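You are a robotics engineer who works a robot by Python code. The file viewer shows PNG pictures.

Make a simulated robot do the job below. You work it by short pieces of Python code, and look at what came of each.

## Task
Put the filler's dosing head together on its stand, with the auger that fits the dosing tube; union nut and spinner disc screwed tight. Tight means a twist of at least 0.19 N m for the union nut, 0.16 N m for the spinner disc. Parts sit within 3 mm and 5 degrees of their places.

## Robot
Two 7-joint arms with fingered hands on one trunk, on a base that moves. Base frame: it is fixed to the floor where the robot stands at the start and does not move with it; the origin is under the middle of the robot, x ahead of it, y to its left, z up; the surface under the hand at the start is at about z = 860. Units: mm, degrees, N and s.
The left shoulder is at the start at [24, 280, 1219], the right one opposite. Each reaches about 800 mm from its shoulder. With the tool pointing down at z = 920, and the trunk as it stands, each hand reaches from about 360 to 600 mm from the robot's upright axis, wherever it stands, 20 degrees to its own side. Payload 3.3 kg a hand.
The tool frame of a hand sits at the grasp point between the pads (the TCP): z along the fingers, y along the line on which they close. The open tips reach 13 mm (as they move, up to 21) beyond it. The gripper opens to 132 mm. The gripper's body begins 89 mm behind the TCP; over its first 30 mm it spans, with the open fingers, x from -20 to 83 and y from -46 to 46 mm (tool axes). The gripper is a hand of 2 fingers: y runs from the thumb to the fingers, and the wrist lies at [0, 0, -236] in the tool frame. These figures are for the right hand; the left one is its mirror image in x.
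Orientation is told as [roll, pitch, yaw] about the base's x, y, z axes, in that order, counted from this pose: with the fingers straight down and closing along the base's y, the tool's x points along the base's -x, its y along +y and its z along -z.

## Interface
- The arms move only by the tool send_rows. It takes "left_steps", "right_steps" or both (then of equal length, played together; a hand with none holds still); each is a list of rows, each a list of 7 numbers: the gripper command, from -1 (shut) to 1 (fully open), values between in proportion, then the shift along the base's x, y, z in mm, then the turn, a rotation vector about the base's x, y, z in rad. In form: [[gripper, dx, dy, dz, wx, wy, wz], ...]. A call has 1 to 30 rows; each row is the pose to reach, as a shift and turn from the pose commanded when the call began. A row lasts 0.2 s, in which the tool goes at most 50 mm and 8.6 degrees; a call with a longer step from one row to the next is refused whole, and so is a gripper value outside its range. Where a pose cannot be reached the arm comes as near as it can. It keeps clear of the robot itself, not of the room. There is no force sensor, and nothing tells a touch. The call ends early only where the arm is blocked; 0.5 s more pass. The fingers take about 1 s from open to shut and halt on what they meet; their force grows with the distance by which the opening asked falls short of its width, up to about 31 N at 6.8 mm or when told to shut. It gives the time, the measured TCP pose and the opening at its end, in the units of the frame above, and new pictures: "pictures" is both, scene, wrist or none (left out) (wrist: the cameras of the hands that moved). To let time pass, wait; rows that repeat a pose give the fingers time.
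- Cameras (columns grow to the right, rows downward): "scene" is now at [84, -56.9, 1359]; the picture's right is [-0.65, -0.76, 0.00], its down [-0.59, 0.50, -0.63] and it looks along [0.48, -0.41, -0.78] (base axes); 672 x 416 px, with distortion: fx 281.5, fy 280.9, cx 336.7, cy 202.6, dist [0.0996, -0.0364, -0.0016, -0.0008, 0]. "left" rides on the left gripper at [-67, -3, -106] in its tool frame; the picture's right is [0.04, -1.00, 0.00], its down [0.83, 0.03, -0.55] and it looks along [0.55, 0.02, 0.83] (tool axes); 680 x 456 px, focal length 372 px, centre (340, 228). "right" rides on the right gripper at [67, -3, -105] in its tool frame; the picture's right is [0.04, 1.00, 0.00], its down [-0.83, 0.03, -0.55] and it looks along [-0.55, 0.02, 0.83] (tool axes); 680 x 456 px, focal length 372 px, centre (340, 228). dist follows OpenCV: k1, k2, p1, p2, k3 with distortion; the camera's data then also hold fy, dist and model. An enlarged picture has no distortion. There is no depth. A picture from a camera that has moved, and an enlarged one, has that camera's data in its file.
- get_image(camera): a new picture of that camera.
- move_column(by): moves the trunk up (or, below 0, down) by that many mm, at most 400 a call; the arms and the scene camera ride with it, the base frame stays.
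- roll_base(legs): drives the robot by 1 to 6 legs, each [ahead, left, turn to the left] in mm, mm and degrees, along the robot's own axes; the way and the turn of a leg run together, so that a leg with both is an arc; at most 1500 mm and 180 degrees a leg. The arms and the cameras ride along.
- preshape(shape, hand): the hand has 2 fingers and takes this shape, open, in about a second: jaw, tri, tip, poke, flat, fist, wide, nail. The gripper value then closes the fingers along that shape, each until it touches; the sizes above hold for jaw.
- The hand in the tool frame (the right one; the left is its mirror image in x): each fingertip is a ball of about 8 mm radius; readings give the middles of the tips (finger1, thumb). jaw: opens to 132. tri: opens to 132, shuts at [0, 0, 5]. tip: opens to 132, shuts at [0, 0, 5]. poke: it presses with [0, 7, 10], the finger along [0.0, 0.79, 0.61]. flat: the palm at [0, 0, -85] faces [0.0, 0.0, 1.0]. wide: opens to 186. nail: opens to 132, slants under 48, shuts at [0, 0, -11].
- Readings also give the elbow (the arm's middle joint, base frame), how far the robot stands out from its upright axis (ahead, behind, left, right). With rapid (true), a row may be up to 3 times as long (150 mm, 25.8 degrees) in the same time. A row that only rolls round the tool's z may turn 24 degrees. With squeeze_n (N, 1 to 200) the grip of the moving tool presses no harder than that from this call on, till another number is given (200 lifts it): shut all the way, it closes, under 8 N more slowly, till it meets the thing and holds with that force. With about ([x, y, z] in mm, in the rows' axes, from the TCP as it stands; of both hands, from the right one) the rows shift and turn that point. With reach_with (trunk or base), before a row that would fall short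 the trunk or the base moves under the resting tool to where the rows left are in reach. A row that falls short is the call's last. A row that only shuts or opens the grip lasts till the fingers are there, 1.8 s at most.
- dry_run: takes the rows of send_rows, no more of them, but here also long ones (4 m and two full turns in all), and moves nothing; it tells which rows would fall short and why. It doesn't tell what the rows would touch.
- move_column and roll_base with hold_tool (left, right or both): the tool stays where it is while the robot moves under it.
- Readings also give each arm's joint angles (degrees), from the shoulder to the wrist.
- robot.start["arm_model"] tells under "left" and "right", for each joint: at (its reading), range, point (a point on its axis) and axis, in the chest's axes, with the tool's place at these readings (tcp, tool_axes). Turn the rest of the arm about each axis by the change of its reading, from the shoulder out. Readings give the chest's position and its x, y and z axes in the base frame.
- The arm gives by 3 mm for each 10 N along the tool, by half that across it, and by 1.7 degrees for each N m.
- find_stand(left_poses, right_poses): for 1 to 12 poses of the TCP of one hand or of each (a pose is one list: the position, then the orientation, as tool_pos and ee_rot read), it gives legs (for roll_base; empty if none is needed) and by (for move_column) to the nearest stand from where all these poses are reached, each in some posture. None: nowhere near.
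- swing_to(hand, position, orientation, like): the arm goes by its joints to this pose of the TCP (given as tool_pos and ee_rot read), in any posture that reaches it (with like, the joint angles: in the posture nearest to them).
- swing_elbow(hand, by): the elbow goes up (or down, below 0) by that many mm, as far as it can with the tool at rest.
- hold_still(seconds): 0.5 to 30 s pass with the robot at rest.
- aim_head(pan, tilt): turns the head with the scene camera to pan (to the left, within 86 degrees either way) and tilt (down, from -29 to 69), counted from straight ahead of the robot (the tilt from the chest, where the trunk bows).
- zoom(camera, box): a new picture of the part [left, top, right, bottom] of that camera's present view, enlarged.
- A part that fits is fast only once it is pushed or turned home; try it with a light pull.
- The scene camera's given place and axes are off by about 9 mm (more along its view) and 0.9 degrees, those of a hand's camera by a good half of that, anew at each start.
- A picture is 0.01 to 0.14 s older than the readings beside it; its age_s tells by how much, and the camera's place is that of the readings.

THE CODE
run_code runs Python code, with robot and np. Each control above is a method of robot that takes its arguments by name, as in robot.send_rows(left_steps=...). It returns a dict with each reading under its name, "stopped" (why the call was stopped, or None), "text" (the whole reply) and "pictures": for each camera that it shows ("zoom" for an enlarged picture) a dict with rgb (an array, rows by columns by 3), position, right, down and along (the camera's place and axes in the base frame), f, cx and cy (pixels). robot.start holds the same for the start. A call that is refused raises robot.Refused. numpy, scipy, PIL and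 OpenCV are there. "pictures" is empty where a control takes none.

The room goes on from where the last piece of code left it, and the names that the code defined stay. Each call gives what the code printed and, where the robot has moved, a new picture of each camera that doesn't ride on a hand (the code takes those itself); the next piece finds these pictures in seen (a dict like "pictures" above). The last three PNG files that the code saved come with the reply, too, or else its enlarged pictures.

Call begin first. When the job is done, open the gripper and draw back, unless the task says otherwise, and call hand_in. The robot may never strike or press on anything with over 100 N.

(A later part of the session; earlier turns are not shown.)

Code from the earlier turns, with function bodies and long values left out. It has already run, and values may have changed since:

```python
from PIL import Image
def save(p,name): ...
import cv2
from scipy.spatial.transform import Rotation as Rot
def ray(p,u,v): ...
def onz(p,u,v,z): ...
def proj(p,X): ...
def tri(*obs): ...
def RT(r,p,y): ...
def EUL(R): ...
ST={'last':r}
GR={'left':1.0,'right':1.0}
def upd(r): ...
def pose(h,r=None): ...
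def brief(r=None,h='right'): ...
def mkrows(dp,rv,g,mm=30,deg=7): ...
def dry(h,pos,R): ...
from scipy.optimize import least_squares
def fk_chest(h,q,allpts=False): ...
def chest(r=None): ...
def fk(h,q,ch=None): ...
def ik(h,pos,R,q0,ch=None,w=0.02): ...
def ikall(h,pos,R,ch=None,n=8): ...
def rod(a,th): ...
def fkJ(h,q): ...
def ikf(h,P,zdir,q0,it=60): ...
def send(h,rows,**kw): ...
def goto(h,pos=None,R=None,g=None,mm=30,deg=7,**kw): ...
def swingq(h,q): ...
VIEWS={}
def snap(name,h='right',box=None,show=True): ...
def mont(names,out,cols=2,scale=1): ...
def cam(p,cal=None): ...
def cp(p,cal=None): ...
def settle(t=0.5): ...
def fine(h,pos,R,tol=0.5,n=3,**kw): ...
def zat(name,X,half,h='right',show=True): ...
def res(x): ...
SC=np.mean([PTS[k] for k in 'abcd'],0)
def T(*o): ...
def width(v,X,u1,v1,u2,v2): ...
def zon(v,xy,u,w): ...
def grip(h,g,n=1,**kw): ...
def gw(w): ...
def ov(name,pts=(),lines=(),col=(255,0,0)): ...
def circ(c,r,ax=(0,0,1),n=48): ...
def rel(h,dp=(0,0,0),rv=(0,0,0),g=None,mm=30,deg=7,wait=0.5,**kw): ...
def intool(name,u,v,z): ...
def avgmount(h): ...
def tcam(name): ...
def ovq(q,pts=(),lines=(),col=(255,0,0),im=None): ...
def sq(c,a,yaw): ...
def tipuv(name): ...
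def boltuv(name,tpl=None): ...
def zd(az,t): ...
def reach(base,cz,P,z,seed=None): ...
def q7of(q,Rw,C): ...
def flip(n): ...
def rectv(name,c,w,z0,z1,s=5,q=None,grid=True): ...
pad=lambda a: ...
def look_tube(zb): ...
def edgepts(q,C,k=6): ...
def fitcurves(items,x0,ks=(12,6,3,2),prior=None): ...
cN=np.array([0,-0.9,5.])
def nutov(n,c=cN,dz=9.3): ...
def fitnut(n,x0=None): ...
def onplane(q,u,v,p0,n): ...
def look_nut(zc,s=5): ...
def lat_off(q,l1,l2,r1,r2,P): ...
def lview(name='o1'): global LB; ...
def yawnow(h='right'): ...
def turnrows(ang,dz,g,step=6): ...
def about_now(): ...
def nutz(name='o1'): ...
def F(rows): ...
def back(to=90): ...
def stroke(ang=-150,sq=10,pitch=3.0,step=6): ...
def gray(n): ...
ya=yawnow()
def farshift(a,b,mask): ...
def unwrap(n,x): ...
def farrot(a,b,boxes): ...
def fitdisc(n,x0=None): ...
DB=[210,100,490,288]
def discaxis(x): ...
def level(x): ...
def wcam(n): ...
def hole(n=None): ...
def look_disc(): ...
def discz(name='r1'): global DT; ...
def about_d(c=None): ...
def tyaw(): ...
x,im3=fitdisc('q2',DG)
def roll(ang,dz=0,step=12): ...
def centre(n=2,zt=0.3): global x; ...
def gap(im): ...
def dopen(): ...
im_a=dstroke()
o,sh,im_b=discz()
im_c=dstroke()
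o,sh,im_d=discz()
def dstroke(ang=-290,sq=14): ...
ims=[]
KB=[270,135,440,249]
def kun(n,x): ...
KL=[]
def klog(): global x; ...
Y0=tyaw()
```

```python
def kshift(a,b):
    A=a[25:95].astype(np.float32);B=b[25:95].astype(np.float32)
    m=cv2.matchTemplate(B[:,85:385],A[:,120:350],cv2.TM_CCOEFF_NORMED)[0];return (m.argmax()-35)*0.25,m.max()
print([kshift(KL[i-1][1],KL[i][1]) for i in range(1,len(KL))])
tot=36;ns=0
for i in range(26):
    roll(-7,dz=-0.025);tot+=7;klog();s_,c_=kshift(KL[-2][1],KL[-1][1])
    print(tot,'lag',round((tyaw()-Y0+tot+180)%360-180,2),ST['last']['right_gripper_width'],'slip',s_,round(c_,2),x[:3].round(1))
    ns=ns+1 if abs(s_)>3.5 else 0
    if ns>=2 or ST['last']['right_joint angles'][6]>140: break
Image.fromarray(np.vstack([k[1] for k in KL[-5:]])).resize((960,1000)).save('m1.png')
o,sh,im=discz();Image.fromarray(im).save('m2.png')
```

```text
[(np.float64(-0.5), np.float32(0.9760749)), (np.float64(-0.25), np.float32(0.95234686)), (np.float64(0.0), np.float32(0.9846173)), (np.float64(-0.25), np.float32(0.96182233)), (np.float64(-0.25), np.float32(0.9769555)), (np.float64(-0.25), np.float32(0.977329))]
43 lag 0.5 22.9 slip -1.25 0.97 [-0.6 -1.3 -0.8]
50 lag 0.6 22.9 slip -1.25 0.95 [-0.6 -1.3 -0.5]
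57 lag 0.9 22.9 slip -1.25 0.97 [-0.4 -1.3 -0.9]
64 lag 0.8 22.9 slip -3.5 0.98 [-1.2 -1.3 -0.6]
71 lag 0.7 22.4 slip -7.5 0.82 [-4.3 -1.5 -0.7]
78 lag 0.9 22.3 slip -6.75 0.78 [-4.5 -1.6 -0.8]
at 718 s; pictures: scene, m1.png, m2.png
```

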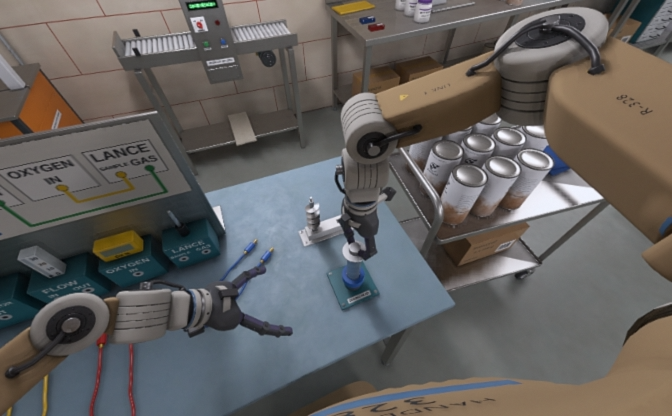

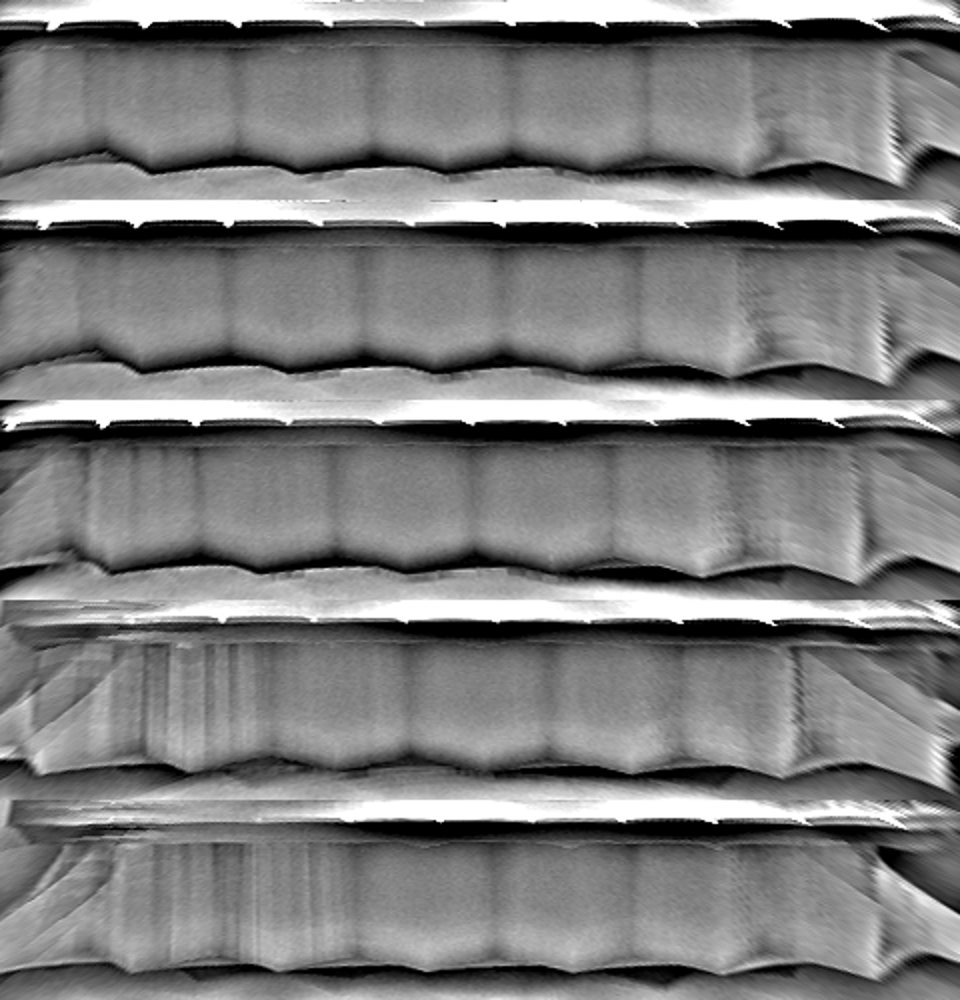

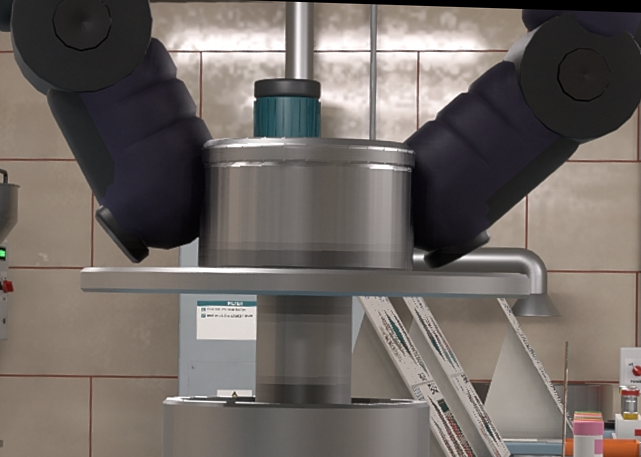

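```python
def tablerot(a,b):
    """turn of the hand about the vertical between two views, from marks on the stand's plate and the table"""
    qa=wcam(a);ga=gray(a)
    uu,vv=np.meshgrid(np.arange(680),np.arange(456));mask=np.zeros((456,680),np.uint8)
    d=np.array(qa['along'])+((uu-qa['cx'])/qa['f'])[...,None]*qa['right']+((vv-qa['cy'])/qa['f'])[...,None]*qa['down']
    X=qa['position']+d*((866-qa['position'][2])/d[...,2])[...,None];U=0.978*X[...,0]-0.208*X[...,1];V=0.208*X[...,0]+0.978*X[...,1]
    mask[(U>135)&(U<425)&(V>-440)&(V<300)&(d[...,2]<0)]=255
    mask[160:,:]=0;mask[25:,280:420]=0;mask[95:,255:450]=0
    p,p2=farshift(a,b,mask)
    A=np.array([onz(qa,*u,867)[:2] for u in p]);B=np.array([onz(qa,*u,867)[:2] for u in p2]);w=np.ones(len(A))
    for it in range(8):
        a_=A-np.average(A,0,w);b_=B-np.average(B,0,w);th=np.arctan2((w*(b_[:,0]*a_[:,1]-b_[:,1]*a_[:,0])).sum(),(w*(a_*b_).sum(1)).sum())
        e_=np.linalg.norm(b_@np.array([[np.cos(th),np.sin(th)],[-np.sin(th),np.cos(th)]])-a_,axis=1);w=1/(1+(e_/0.15)**2)
    return round(np.degrees(th),2),len(A),round(np.median(e_),2)
n=len(KL);print([tablerot('KF%d'%(i-1),'KF%d'%i) for i in range(1,n)])
ya=tyaw();qa7=ST['last']['right_joint angles'][6]
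grip('right',gw(27));settle();snap('KR',show=False);print('release',tablerot('KF%d'%(n-1),'KR'),tyaw()-ya,ST['last']['right_joint angles'][6]-qa7,ST['last']['right_gripper_width'])
dopen();o,sh,im=discz();Image.fromarray(im).save('m2.png');mont(['KF%d'%(n-1),'KR'],'m1.png')
```

```text
Traceback (most recent call last):
  File "code104", line 16, in <module>
    n=len(KL);print([tablerot('KF%d'%(i-1),'KF%d'%i) for i in range(1,n)])
                     ~~~~~~~~^^^^^^^^^^^^^^^^^^^^^^^
  File "code104", line 13, in tablerot
    a_=A-np.average(A,0,w);b_=B-np.average(B,0,w);th=np.arctan2((w*(b_[:,0]*a_[:,1]-b_[:,1]*a_[:,0])).sum(),(w*(a_*b_).sum(1)).sum())
         ~~~~~~~~~~^^^^^^^
ZeroDivisionError: Weights sum to zero, can't be normalized
at 718 s; pictures: none, as the robot has not moved
```

```python
snap('KA',show=False);snap('KAz',box=[200,0,500,201],show=False)
ya=tyaw();qa7=ST['last']['right_joint angles'][6]
grip('right',gw(28));settle();snap('KR',show=False);snap('KRz',box=[200,0,500,201],show=False);print('release',tyaw()-ya,ST['last']['right_joint angles'][6]-qa7,ST['last']['right_gripper_width'])
dopen();o,sh,im=discz();Image.fromarray(im).save('m2.png');mont(['KA','KR','KAz','KRz'],'m1.png')
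try: print(tablerot('KA','KR'))
except Exception as ex: print(ex)
```

```text
release -0.4000000000000057 0.10000000000000142 27.3
(np.float64(-0.23), 32, np.float64(0.23))
at 721 s; pictures: scene, m2.png, m1.png
```

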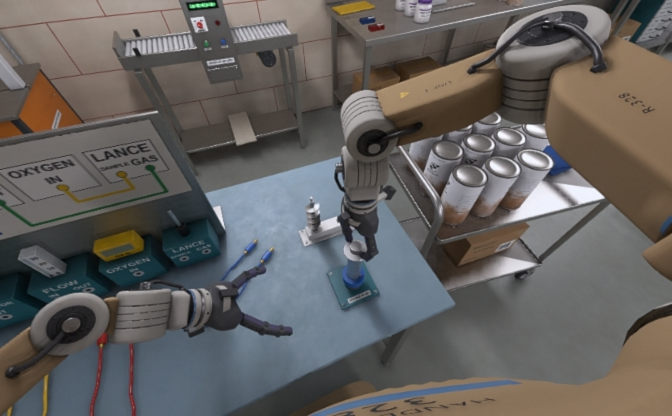

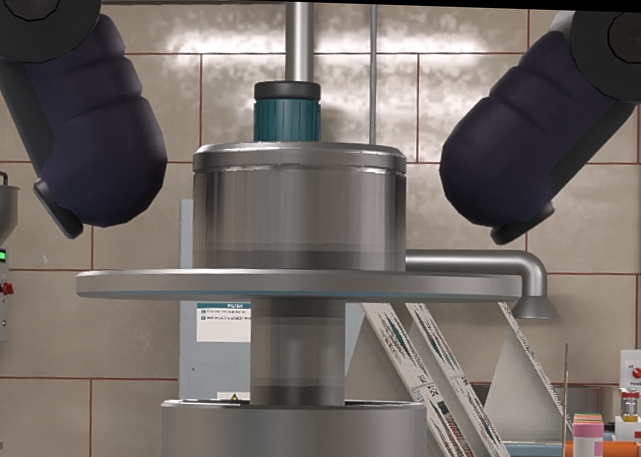

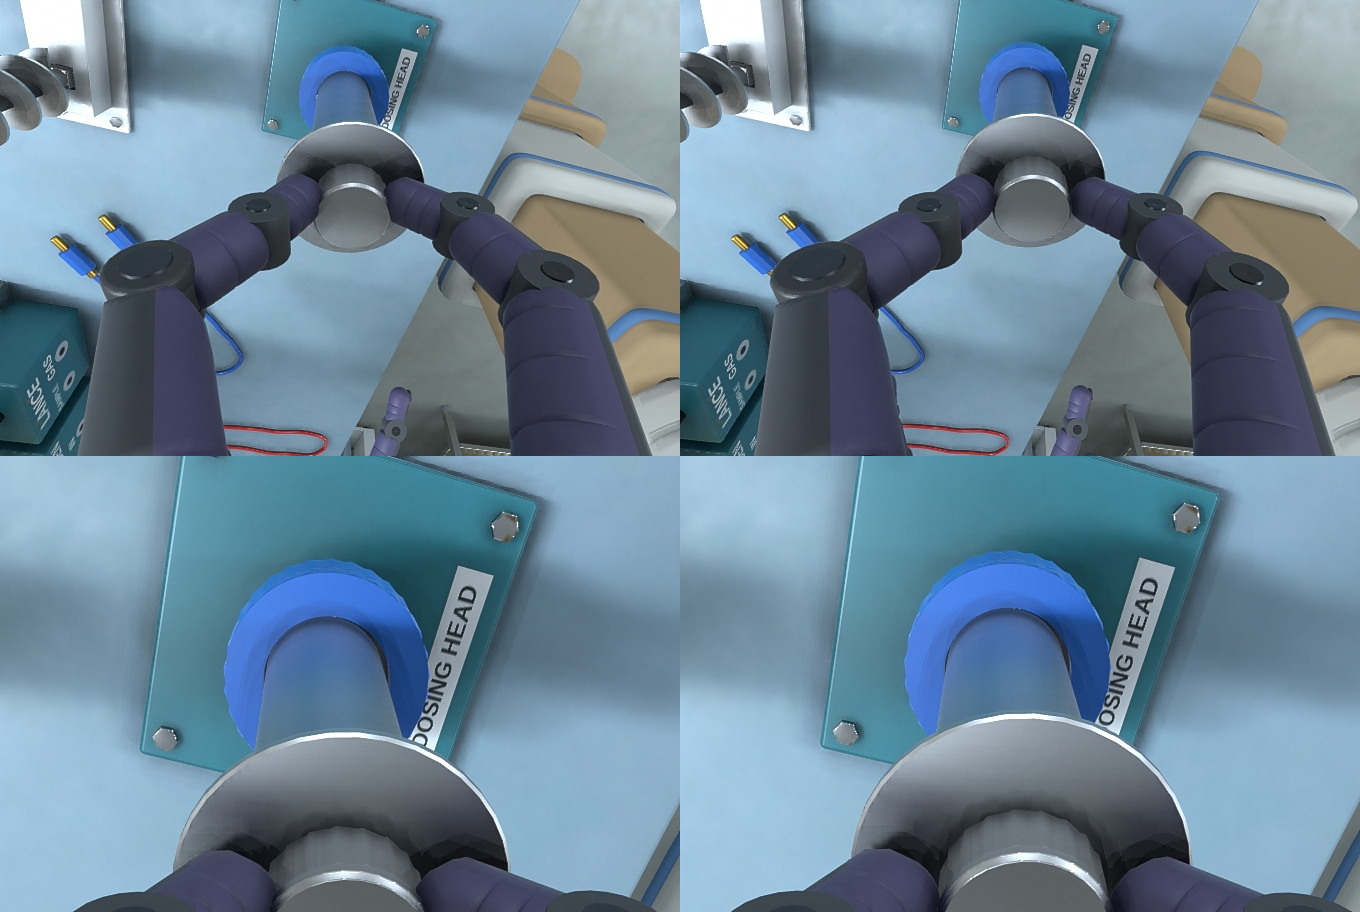

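```python
roll(25);centre(4,zt=0.0);brief()
snap('q2',box=DB,show=False);x,_=fitdisc('q2',x);print(x.round(2))
grip('right',-1,squeeze_n=6);grip('right',-1,n=4,squeeze_n=200);settle();brief()
KL=[];klog();Y0=tyaw();tot=0;cum=0;cumh=0
for i in range(9):
    roll(-3);tot+=3;klog();s_,c_=kshift(KL[-2][1],KL[-1][1]);cum+=s_
    try: th=tablerot('KF%d'%i,'KF%d'%(i+1))
    except Exception: th=(np.nan,)
    print(tot,'lag',round((tyaw()-Y0+tot+180)%360-180,2),ST['last']['right_gripper_width'],'slip',s_,'cum',cum,'hand',th,x[:3].round(1))
    if cum<-8 or abs(x[0])>2.2: break
Image.fromarray(np.vstack([k[1] for k in KL[-6:]])).resize((960,1200)).save('m1.png')
```

```text
knob [ 0.32 -1.68  2.67  0.   -0.  ]
 knob [-1.29 -0.4  -0.36 -0.   -0.  ]
 knob [ 0.65 -1.24 -0.2   0.   -0.01]
 knob [ 0.48 -1.99  0.71  0.   -0.  ]
right t 727.9 pos [199.5, -323.2, 1055.8] rot [0.3, -0.1, 115.0] w 34.4 q [93.5, 20.4, -117.5, 96.3, -63.6, 0.5, -52.2] stopped None
[-0.09 -1.6  -0.05  0.   -0.  ]
right t 730.7 pos [199.7, -323.0, 1055.7] rot [0.3, -0.1, 115.0] w 22.2 q [93.4, 20.3, -117.6, 96.2, -63.6, 0.4, -52.2] stopped None
3 lag 0.3 22.2 slip -1.25 cum -1.25 hand (np.float64(-2.86), 8, np.float64(0.21)) [-0.1 -0.1 -0.6]
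6 lag 0.6 22.2 slip -2.25 cum -3.5 hand (np.float64(-2.7), 17, np.float64(0.4)) [-0.1 -0.1 -0.5]
9 lag 0.4 22.2 slip -2.75 cum -6.25 hand (np.float64(-3.51), 10, np.float64(0.8)) [ 0.7 -0.1 -0.5]
12 lag 0.3 22.1 slip -3.0 cum -9.25 hand (np.float64(-3.03), 15, np.float64(0.48)) [ 1.4 -0.1 -0.5]
at 735 s; pictures: scene, m1.png
```

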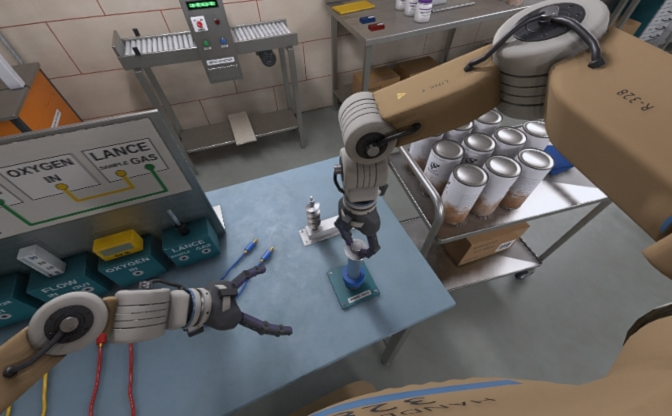

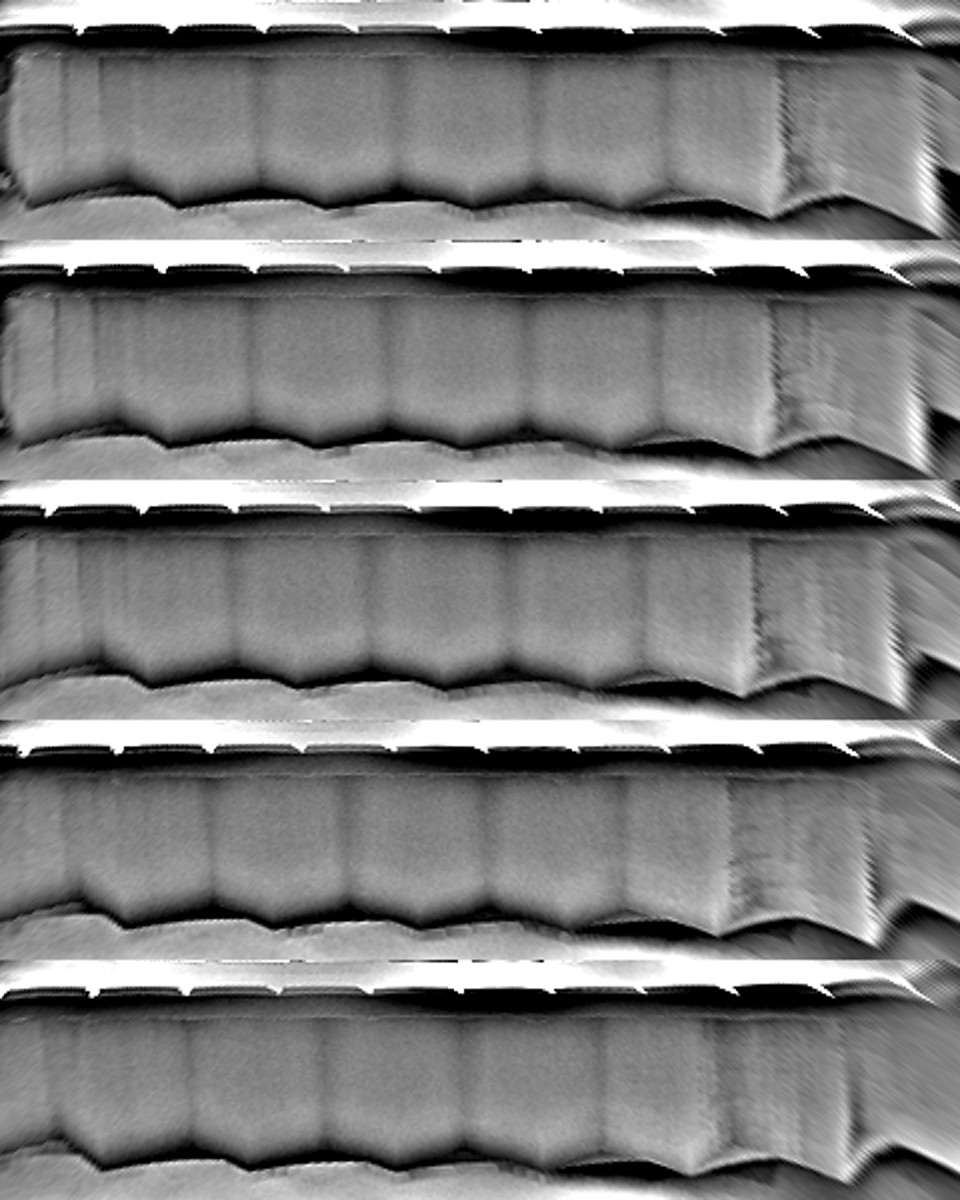

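```python
ZB=[[230,0,480,168],[0,0,250,168],[0,260,290,456],[200,300,432,456],[430,0,680,168]]
def multi(tag):
    for i,b in enumerate(ZB): snap('%s%d'%(tag,i),box=b,show=False)
multi('MA');snap('KA',show=False);ya=tyaw();qa7=ST['last']['right_joint angles'][6]
grip('right',gw(28));settle();multi('MB');snap('KR',show=False);print('release',tyaw()-ya,ST['last']['right_joint angles'][6]-qa7,ST['last']['right_gripper_width'])
dopen()
def pnp(ta,tb):
    XS=[];US=[];QS=[];ims=[]
    for i in range(len(ZB)):
        a,b='%s%d'%(ta,i),'%s%d'%(tb,i);qa=wcam(a)
        try: p,p2=farshift(a,b,None)
        except Exception: continue
        X=np.array([onz(qa,*u,866) for u in p]);U=0.978*X[:,0]-0.208*X[:,1];V=0.208*X[:,0]+0.978*X[:,1];r_=np.linalg.norm(X[:,:2]-SC[:2],axis=1)
        full=proj(wcam('KA'),X)
        ok=(U>125)&(U<480)&(V>-450)&(V<400)&(r_>45)&~((abs(full[:,0]-350)<90)&(full[:,1]>95)&(full[:,1]<260))&(np.linalg.norm(p2-p,axis=1)>0.3)
        XS.append(X[ok]);US.append(p2[ok]);QS.append(qa)
        im=VIEWS[a]['rgb'].astype(np.uint8).copy()
        for u,u2 in zip(p[ok],p2[ok]): cv2.line(im,tuple(int(t) for t in u),tuple(int(t) for t in u+5*(u2-u)),(255,0,0),1)
        ims.append(im)
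    c0=VIEWS[ta+'0']['tool'][0]
    def f(z):
        Ri=Rot.from_rotvec(np.radians(z[:3])).inv()
        return np.concatenate([(proj(q,Ri.apply(X-c0-z[3:])+c0)-u).ravel() for X,u,q in zip(XS,US,QS) if len(X)])
    s=least_squares(f,np.zeros(6),loss='cauchy',f_scale=0.3)
    return s.x,[len(X) for X in XS],np.median(abs(s.fun)),ims
z_,ns,md,ims=pnp('MA','MB');print(z_,ns,md);mont(ims,'m1.png')
```

```text
release -0.29999999999999716 0.29999999999999716 27.1
[ 0.01 -0.07 -0.38 -0.2  -0.83  0.57] [32, 116, 36, 24, 9] 0.2622528184219277
at 739 s; pictures: scene, m1.png
```

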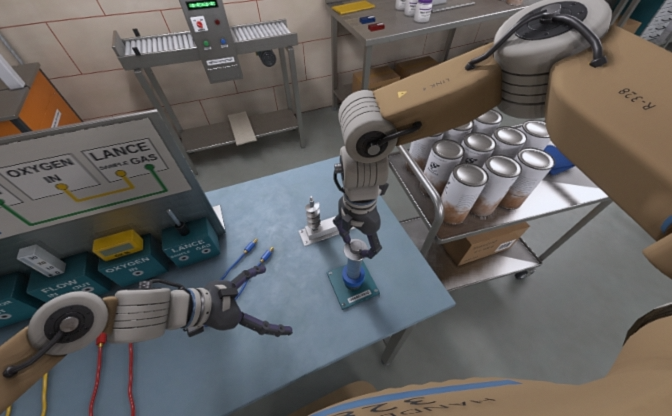

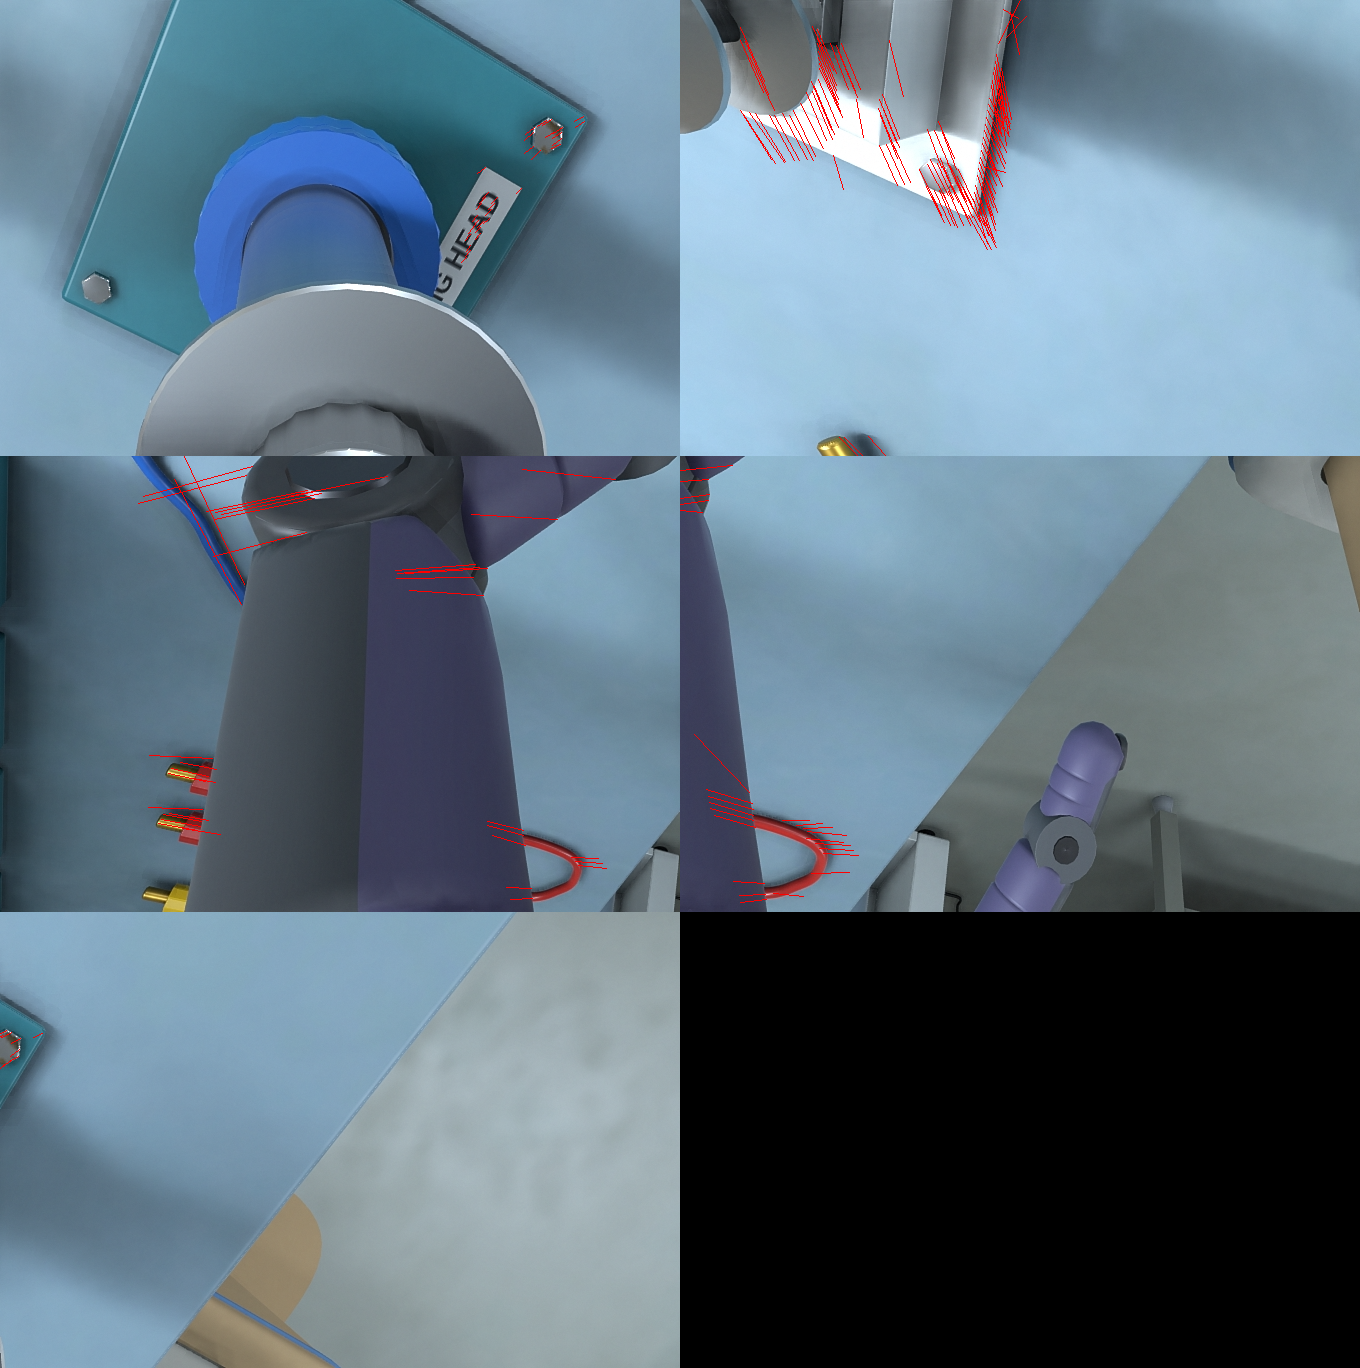

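```python
grip('right',gw(70),n=2);settle()
rel('right',(0,0,-7),mm=3);rel('right',(0,0,-7),mm=3)
def centre2(zt,n=3):
    global x
    for i in range(n):
        snap('q2',box=[200,110,500,311],show=False);x,im=fitdisc('q2',np.array([0,-1.0,zt+0.5,0,0]));dd=np.array([x[0],x[1]+1.0,x[2]-zt]);print(' knob',x.round(2))
        if np.linalg.norm(dd)<0.6 or np.linalg.norm(dd)>5 or i==n-1: break
        rel('right',pose('right')[1]@dd*0.8,mm=1.5)
    return im
im=centre2(-12.5,4);brief();print(ST['last']['right_fingertips'])
zat('r0',(199,-323,1045),48,h='left',show=False);im2,e=rectv('r0',SC,55,1015,1075,s=8)
Image.fromarray(im).save('m1.png');Image.fromarray(im2).save('m2.png')
```

```text
knob [  1.01  -1.64 -12.45  -0.01  -0.01]
 knob [ -0.87  -1.13 -12.16  -0.01  -0.  ]
 knob [  0.42  -0.05 -12.97  -0.01  -0.  ]
 knob [ -0.13  -0.16 -12.36  -0.01  -0.  ]
right t 746.2 pos [200.4, -322.0, 1044.3] rot [0.2, 0.1, 103.0] w 69.5 q [90.6, 20.1, -116.1, 94.1, -64.4, -1.4, -41.7] stopped None
[[0.5, 43.0, 5.5], [0.0, -43.8, 4.5]]
at 746 s; pictures: scene, m1.png, m2.png
```

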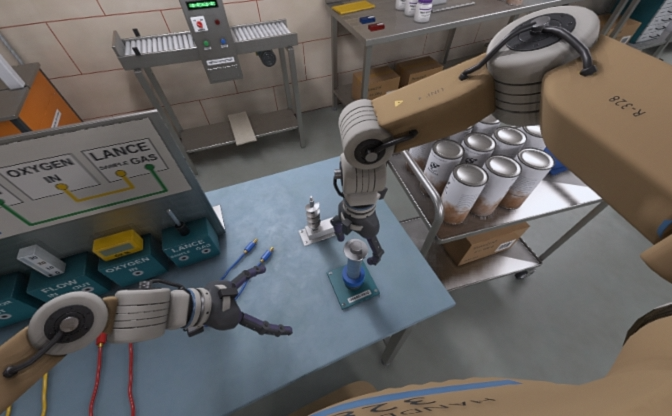

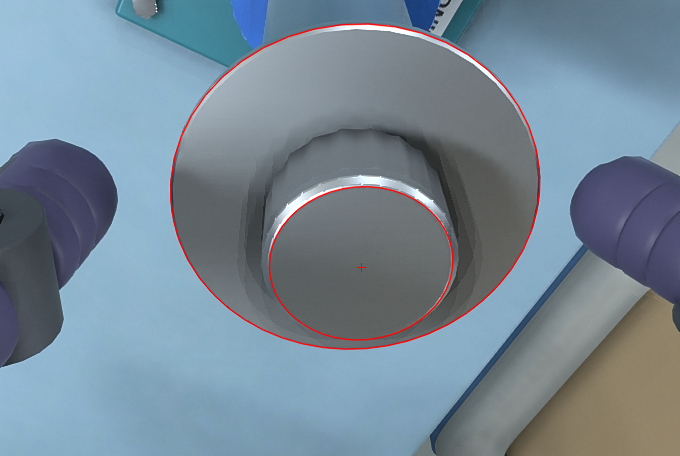

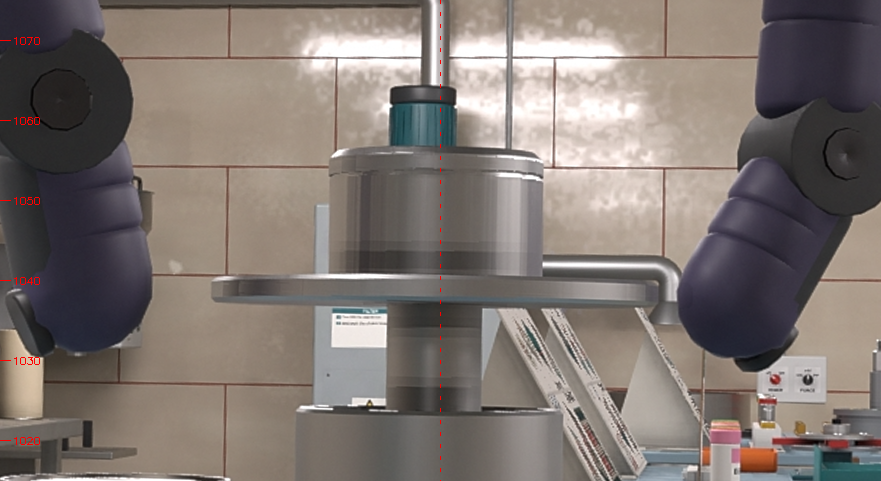

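```python
rel('right',pose('right')[1]@np.array([0,0.8,0]),mm=1)
grip('right',gw(62));grip('right',-1,squeeze_n=5);grip('right',-1,n=3,squeeze_n=20);settle();brief();print(ST['last']['right_fingertips'])
DB=[200,110,500,311];KB=[260,165,450,292]
zat('r0',(199,-323,1045),48,h='left',show=False);imA,e=rectv('r0',SC,55,1015,1075,s=8)
KL=[];klog();print(x.round(2));Y0=tyaw();tot=0;cum=0
for i in range(6):
    roll(-2.5);tot+=2.5;klog();s_,c_=kshift(KL[-2][1],KL[-1][1]);cum+=s_
    print(tot,'lag',round((tyaw()-Y0+tot+180)%360-180,2),ST['last']['right_gripper_width'],'slip',s_,round(c_,2),'cum',cum,x.round(2))
    if cum<-6 or abs(x[0])>2.5 or abs(x[2]+12.5)>2: break
zat('r0',(199,-323,1045),48,h='left',show=False);imB,e=rectv('r0',SC,55,1015,1075,s=8)
Image.fromarray(np.vstack([k[1] for k in KL])).resize((960,200*len(KL))).save('m1.png');mont([imA,imB],'m2.png',cols=1)
```

```text
right t 750.4 pos [198.6, -322.5, 1044.3] rot [0.3, 0.1, 103.0] w 50.0 q [90.7, 20.4, -116.0, 94.6, -64.4, -1.5, -41.5] stopped None
[[0.3, 32.8, 4.5], [0.3, -33.0, 4.7]]
[ -0.63  -0.4  -11.88  -0.01  -0.01]
2.5 lag 0.0 50.0 slip -0.25 0.97 cum -0.25 [ -0.73  -0.53 -11.83  -0.01  -0.01]
5.0 lag 0.4 50.0 slip -1.5 0.94 cum -1.75 [ -0.7   -0.72 -11.58  -0.01  -0.01]
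7.5 lag 0.8 50.0 slip -0.75 0.95 cum -2.5 [ -0.81  -0.67 -11.43  -0.01  -0.01]
10.0 lag 0.7 50.0 slip -0.25 0.95 cum -2.75 [ -0.66  -0.75 -11.96  -0.01  -0.01]
12.5 lag 0.7 50.0 slip 0.0 0.92 cum -2.75 [ -0.64  -0.79 -11.68  -0.01  -0.01]
15.0 lag 0.7 50.0 slip -0.5 0.89 cum -3.25 [ -0.48  -1.25 -12.1   -0.01  -0.  ]
at 756 s; pictures: scene, m1.png, m2.png
```

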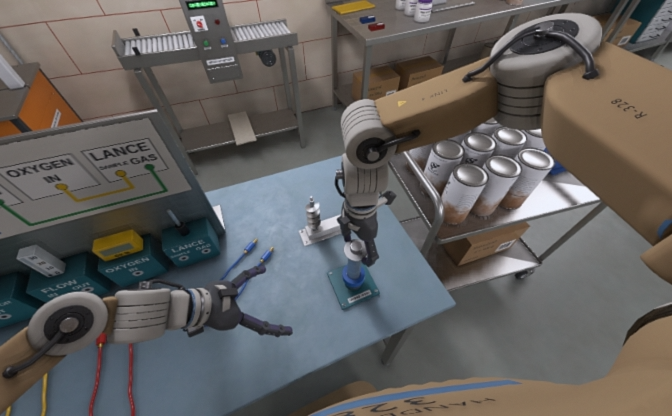

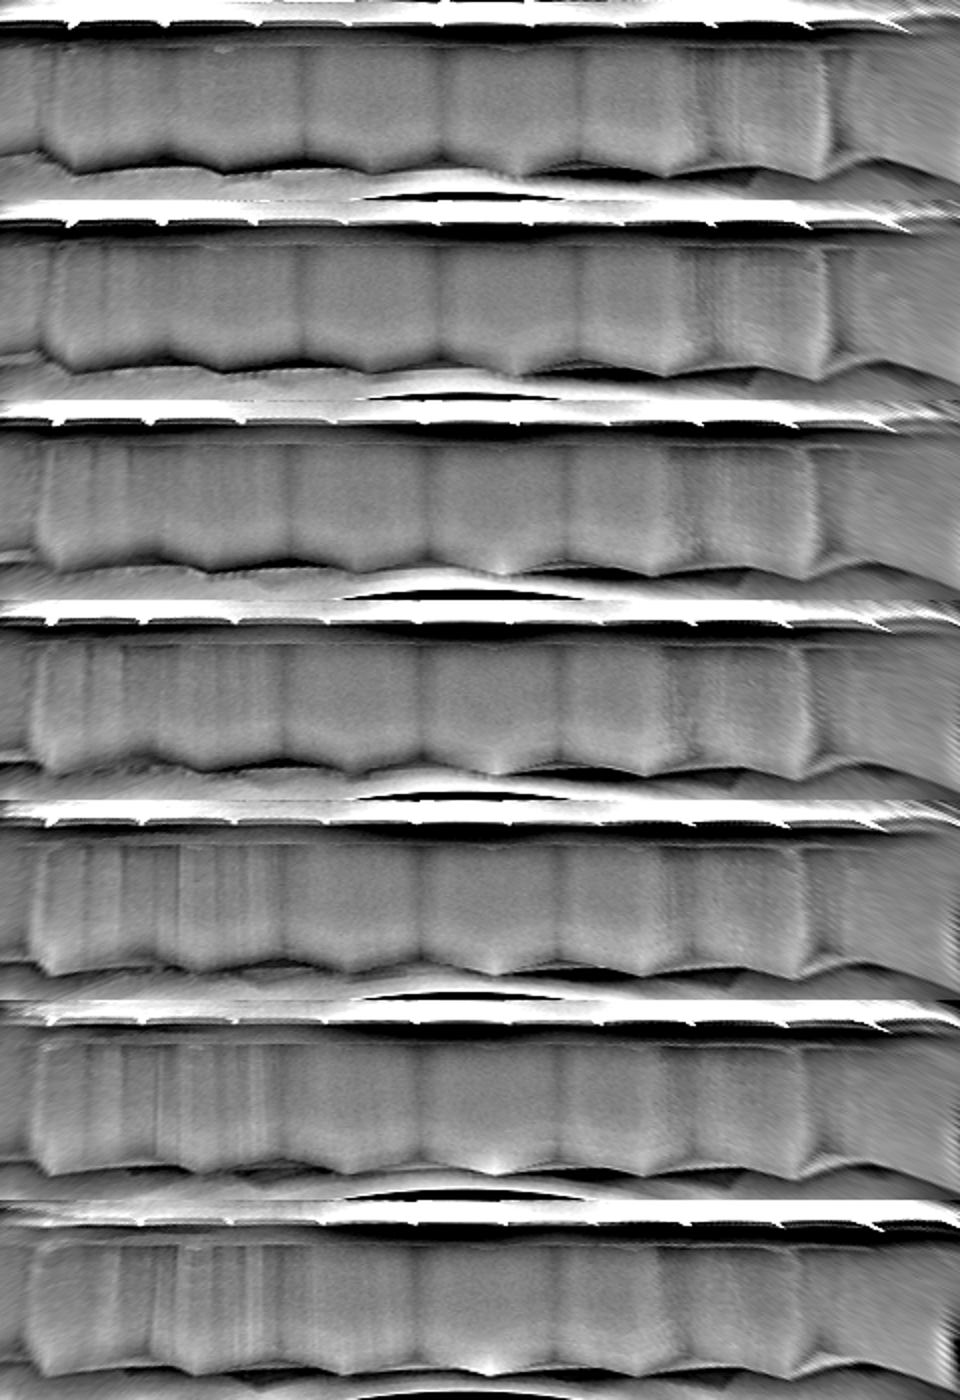

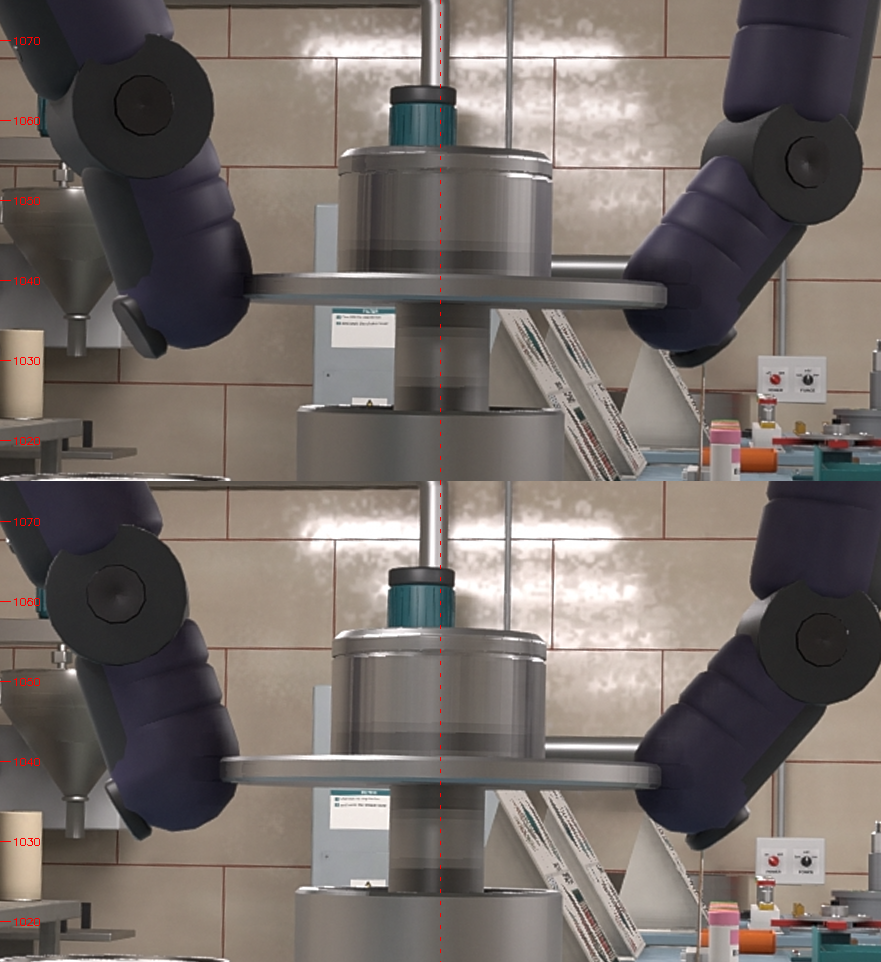

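```python
multi('MA');snap('KA',show=False);ya=tyaw();qa7=ST['last']['right_joint angles'][6]
grip('right',gw(59));settle();multi('MB');print('release',tyaw()-ya,ST['last']['right_joint angles'][6]-qa7,ST['last']['right_gripper_width'])
z_,ns,md,ims=pnp('MA','MB');print(z_,ns,md)
grip('right',gw(72));settle()
zat('r0',(199,-323,1045),48,h='left',show=False);imB,e=rectv('r0',SC,55,1015,1075,s=8);Image.fromarray(imB).save('m1.png')
```

```text
release -0.6000000000000085 0.7000000000000028 58.2
[ 0.01  0.12 -0.7  -0.57  0.51  0.78] [45, 60, 26, 33, 5] 0.38446013842772686
at 759 s; pictures: scene, m1.png
```

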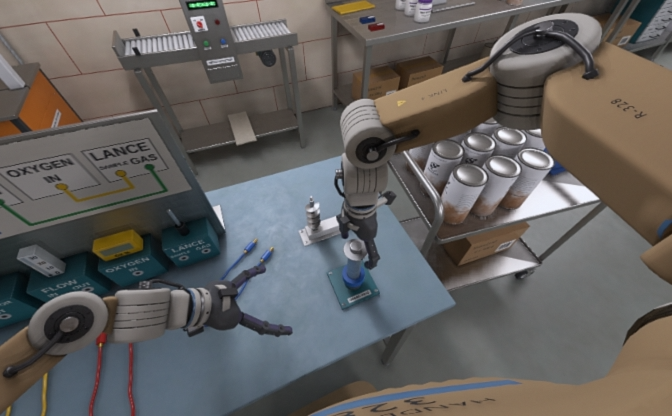

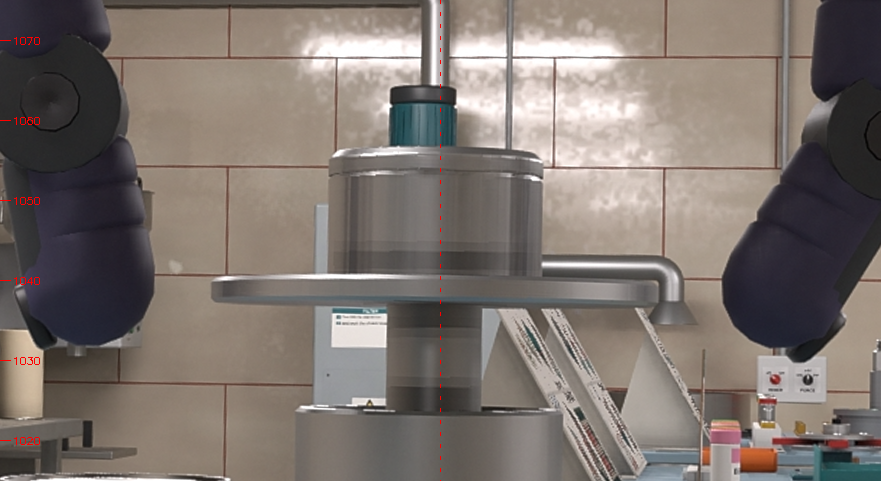

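```python
grip('right',gw(90));rel('right',(0,0,110),mm=15);brief()
goto('right',(215,-320,1170),RT(0,0,20),g=1.0,deg=8);goto('right',(170,-330,1190),RT(0,0,-12),deg=8);settle();brief()
goto('left',(225,-95,945),RT(0,45,85),mm=20);settle(1);brief(h='left')
zat('k3',(199,-323,965),125,h='left',show=False);im,e=rectv('k3',SC,50,862,1070,s=4)
zat('o1',(199,-323,905),38,h='left',show=False);im2,e=rectv('o1',SC,45,878,936,s=8)
H=im.shape[0];Image.fromarray(np.hstack([im,np.pad(im2,((0,H-im2.shape[0]),(0,0),(0,0)))])).save('m1.png')
snap('fin');
```

```text
right t 762.8 pos [199.1, -321.5, 1154.9] rot [0.2, 0.0, 88.1] w 86.6 q [107.8, 22.5, -114.4, 104.5, -69.2, 11.5, -19.7] stopped None
right t 767.0 pos [170.0, -331.9, 1189.6] rot [0.1, 0.0, -12.1] w 131.2 q [114.3, 27.1, -113.4, 114.6, -70.4, 14.4, 85.4] stopped None
left t 769.3 pos [225.3, -95.8, 947.9] rot [0.0, 45.0, 84.8] w 131.9 q [35.6, 24.3, -67.4, 75.6, -41.3, -5.7, -63.0] stopped None
at 769 s; pictures: scene, m1.png, fin.png
```

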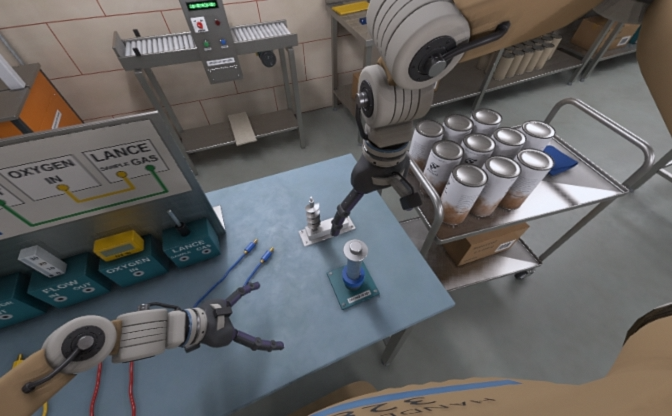

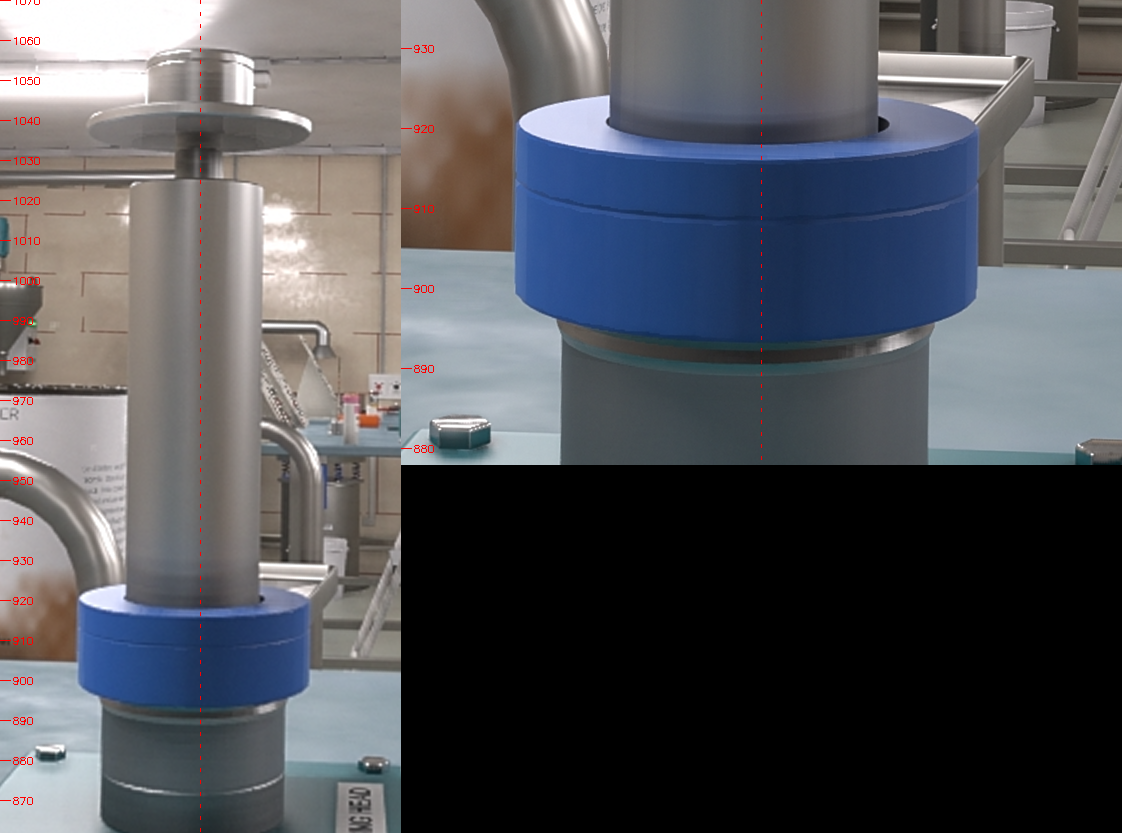

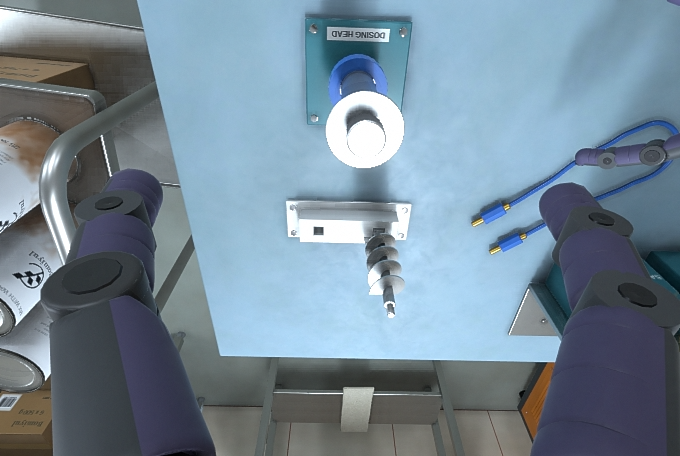

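```python
Rn=RT(0,-48,45);upn=Rn.T@np.array([0,0,1.]);NT=cN+9.3*upn
ctr=np.array([199.3,-322.8,910.]);tgt=ctr-Rn@cN;zt_=Rn[:,2]
pre=tgt-zt_*70
print(dry('right',pre+[0,0,190],Rn))
goto('right',pre+[0,0,190],Rn,g=gw(84),deg=7);brief()
t=dry('right',pre,Rn);print(t)
if 'every row' in t:
    goto('right',pre,Rn,mm=20);settle();brief();print(dry('right',tgt,Rn))
    snap('n0');snap('l1','left')
```

```text
every row is in reach
right fingertips at the last pose, as now bent (base frame): [[110.0, -305.0, 1147.0], [215.0, -410.0, 1147.0]]
right t 772.4 pos [160.1, -358.5, 1150.1] rot [-0.2, -48.3, 45.0] w 84.6 q [88.4, 79.8, -117.4, 129.4, -19.7, -4.2, -21.1] stopped None
every row is in reach
right fingertips at the last pose, as now bent (base frame): [[126.0, -325.0, 957.0], [197.0, -396.0, 957.0]]
right t 775.3 pos [158.9, -362.6, 960.8] rot [0.0, -47.8, 45.0] w 84.6 q [55.5, 57.0, -122.1, 94.8, 12.9, 3.1, -34.2] stopped None
every row is in reach
right fingertips at the last pose, as now bent (base frame): [[163.0, -287.0, 910.0], [234.0, -358.0, 910.0]]
at 775 s; pictures: scene, n0.png, l1.png
```

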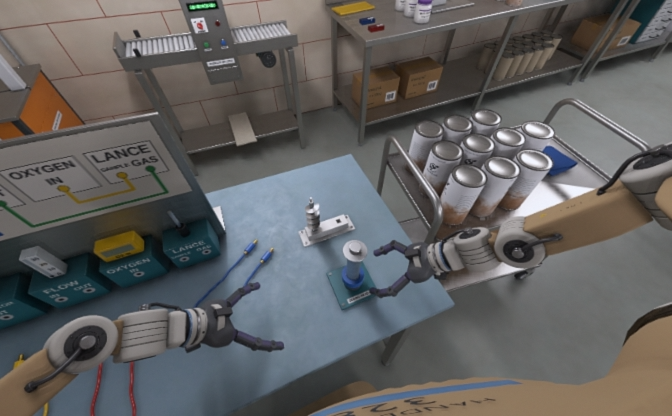

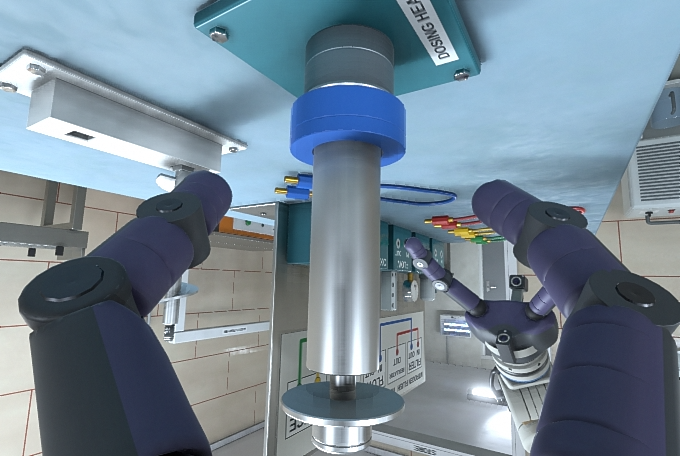

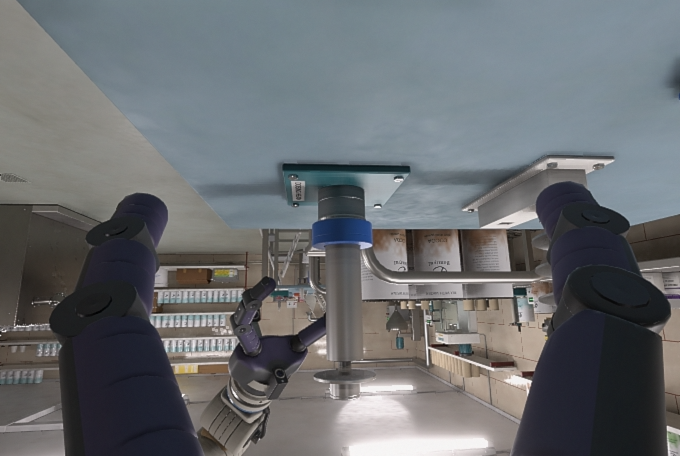

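```python
goto('right',tgt-zt_*15,Rn,mm=12);settle();goto('right',tgt,Rn,mm=5);settle(1);brief()
snap('w0',box=[190,90,510,304],show=False)
snap('l1','left',box=[220,150,460,440],show=False)
mont([nutov('w0'),flip('l1')],'m1.png')
```

```text
right t 779.9 pos [197.9, -323.6, 914.3] rot [0.1, -47.9, 45.0] w 84.6 q [49.3, 43.2, -118.2, 79.5, 13.8, 3.8, -30.4] stopped None
at 780 s; pictures: scene, m1.png
```

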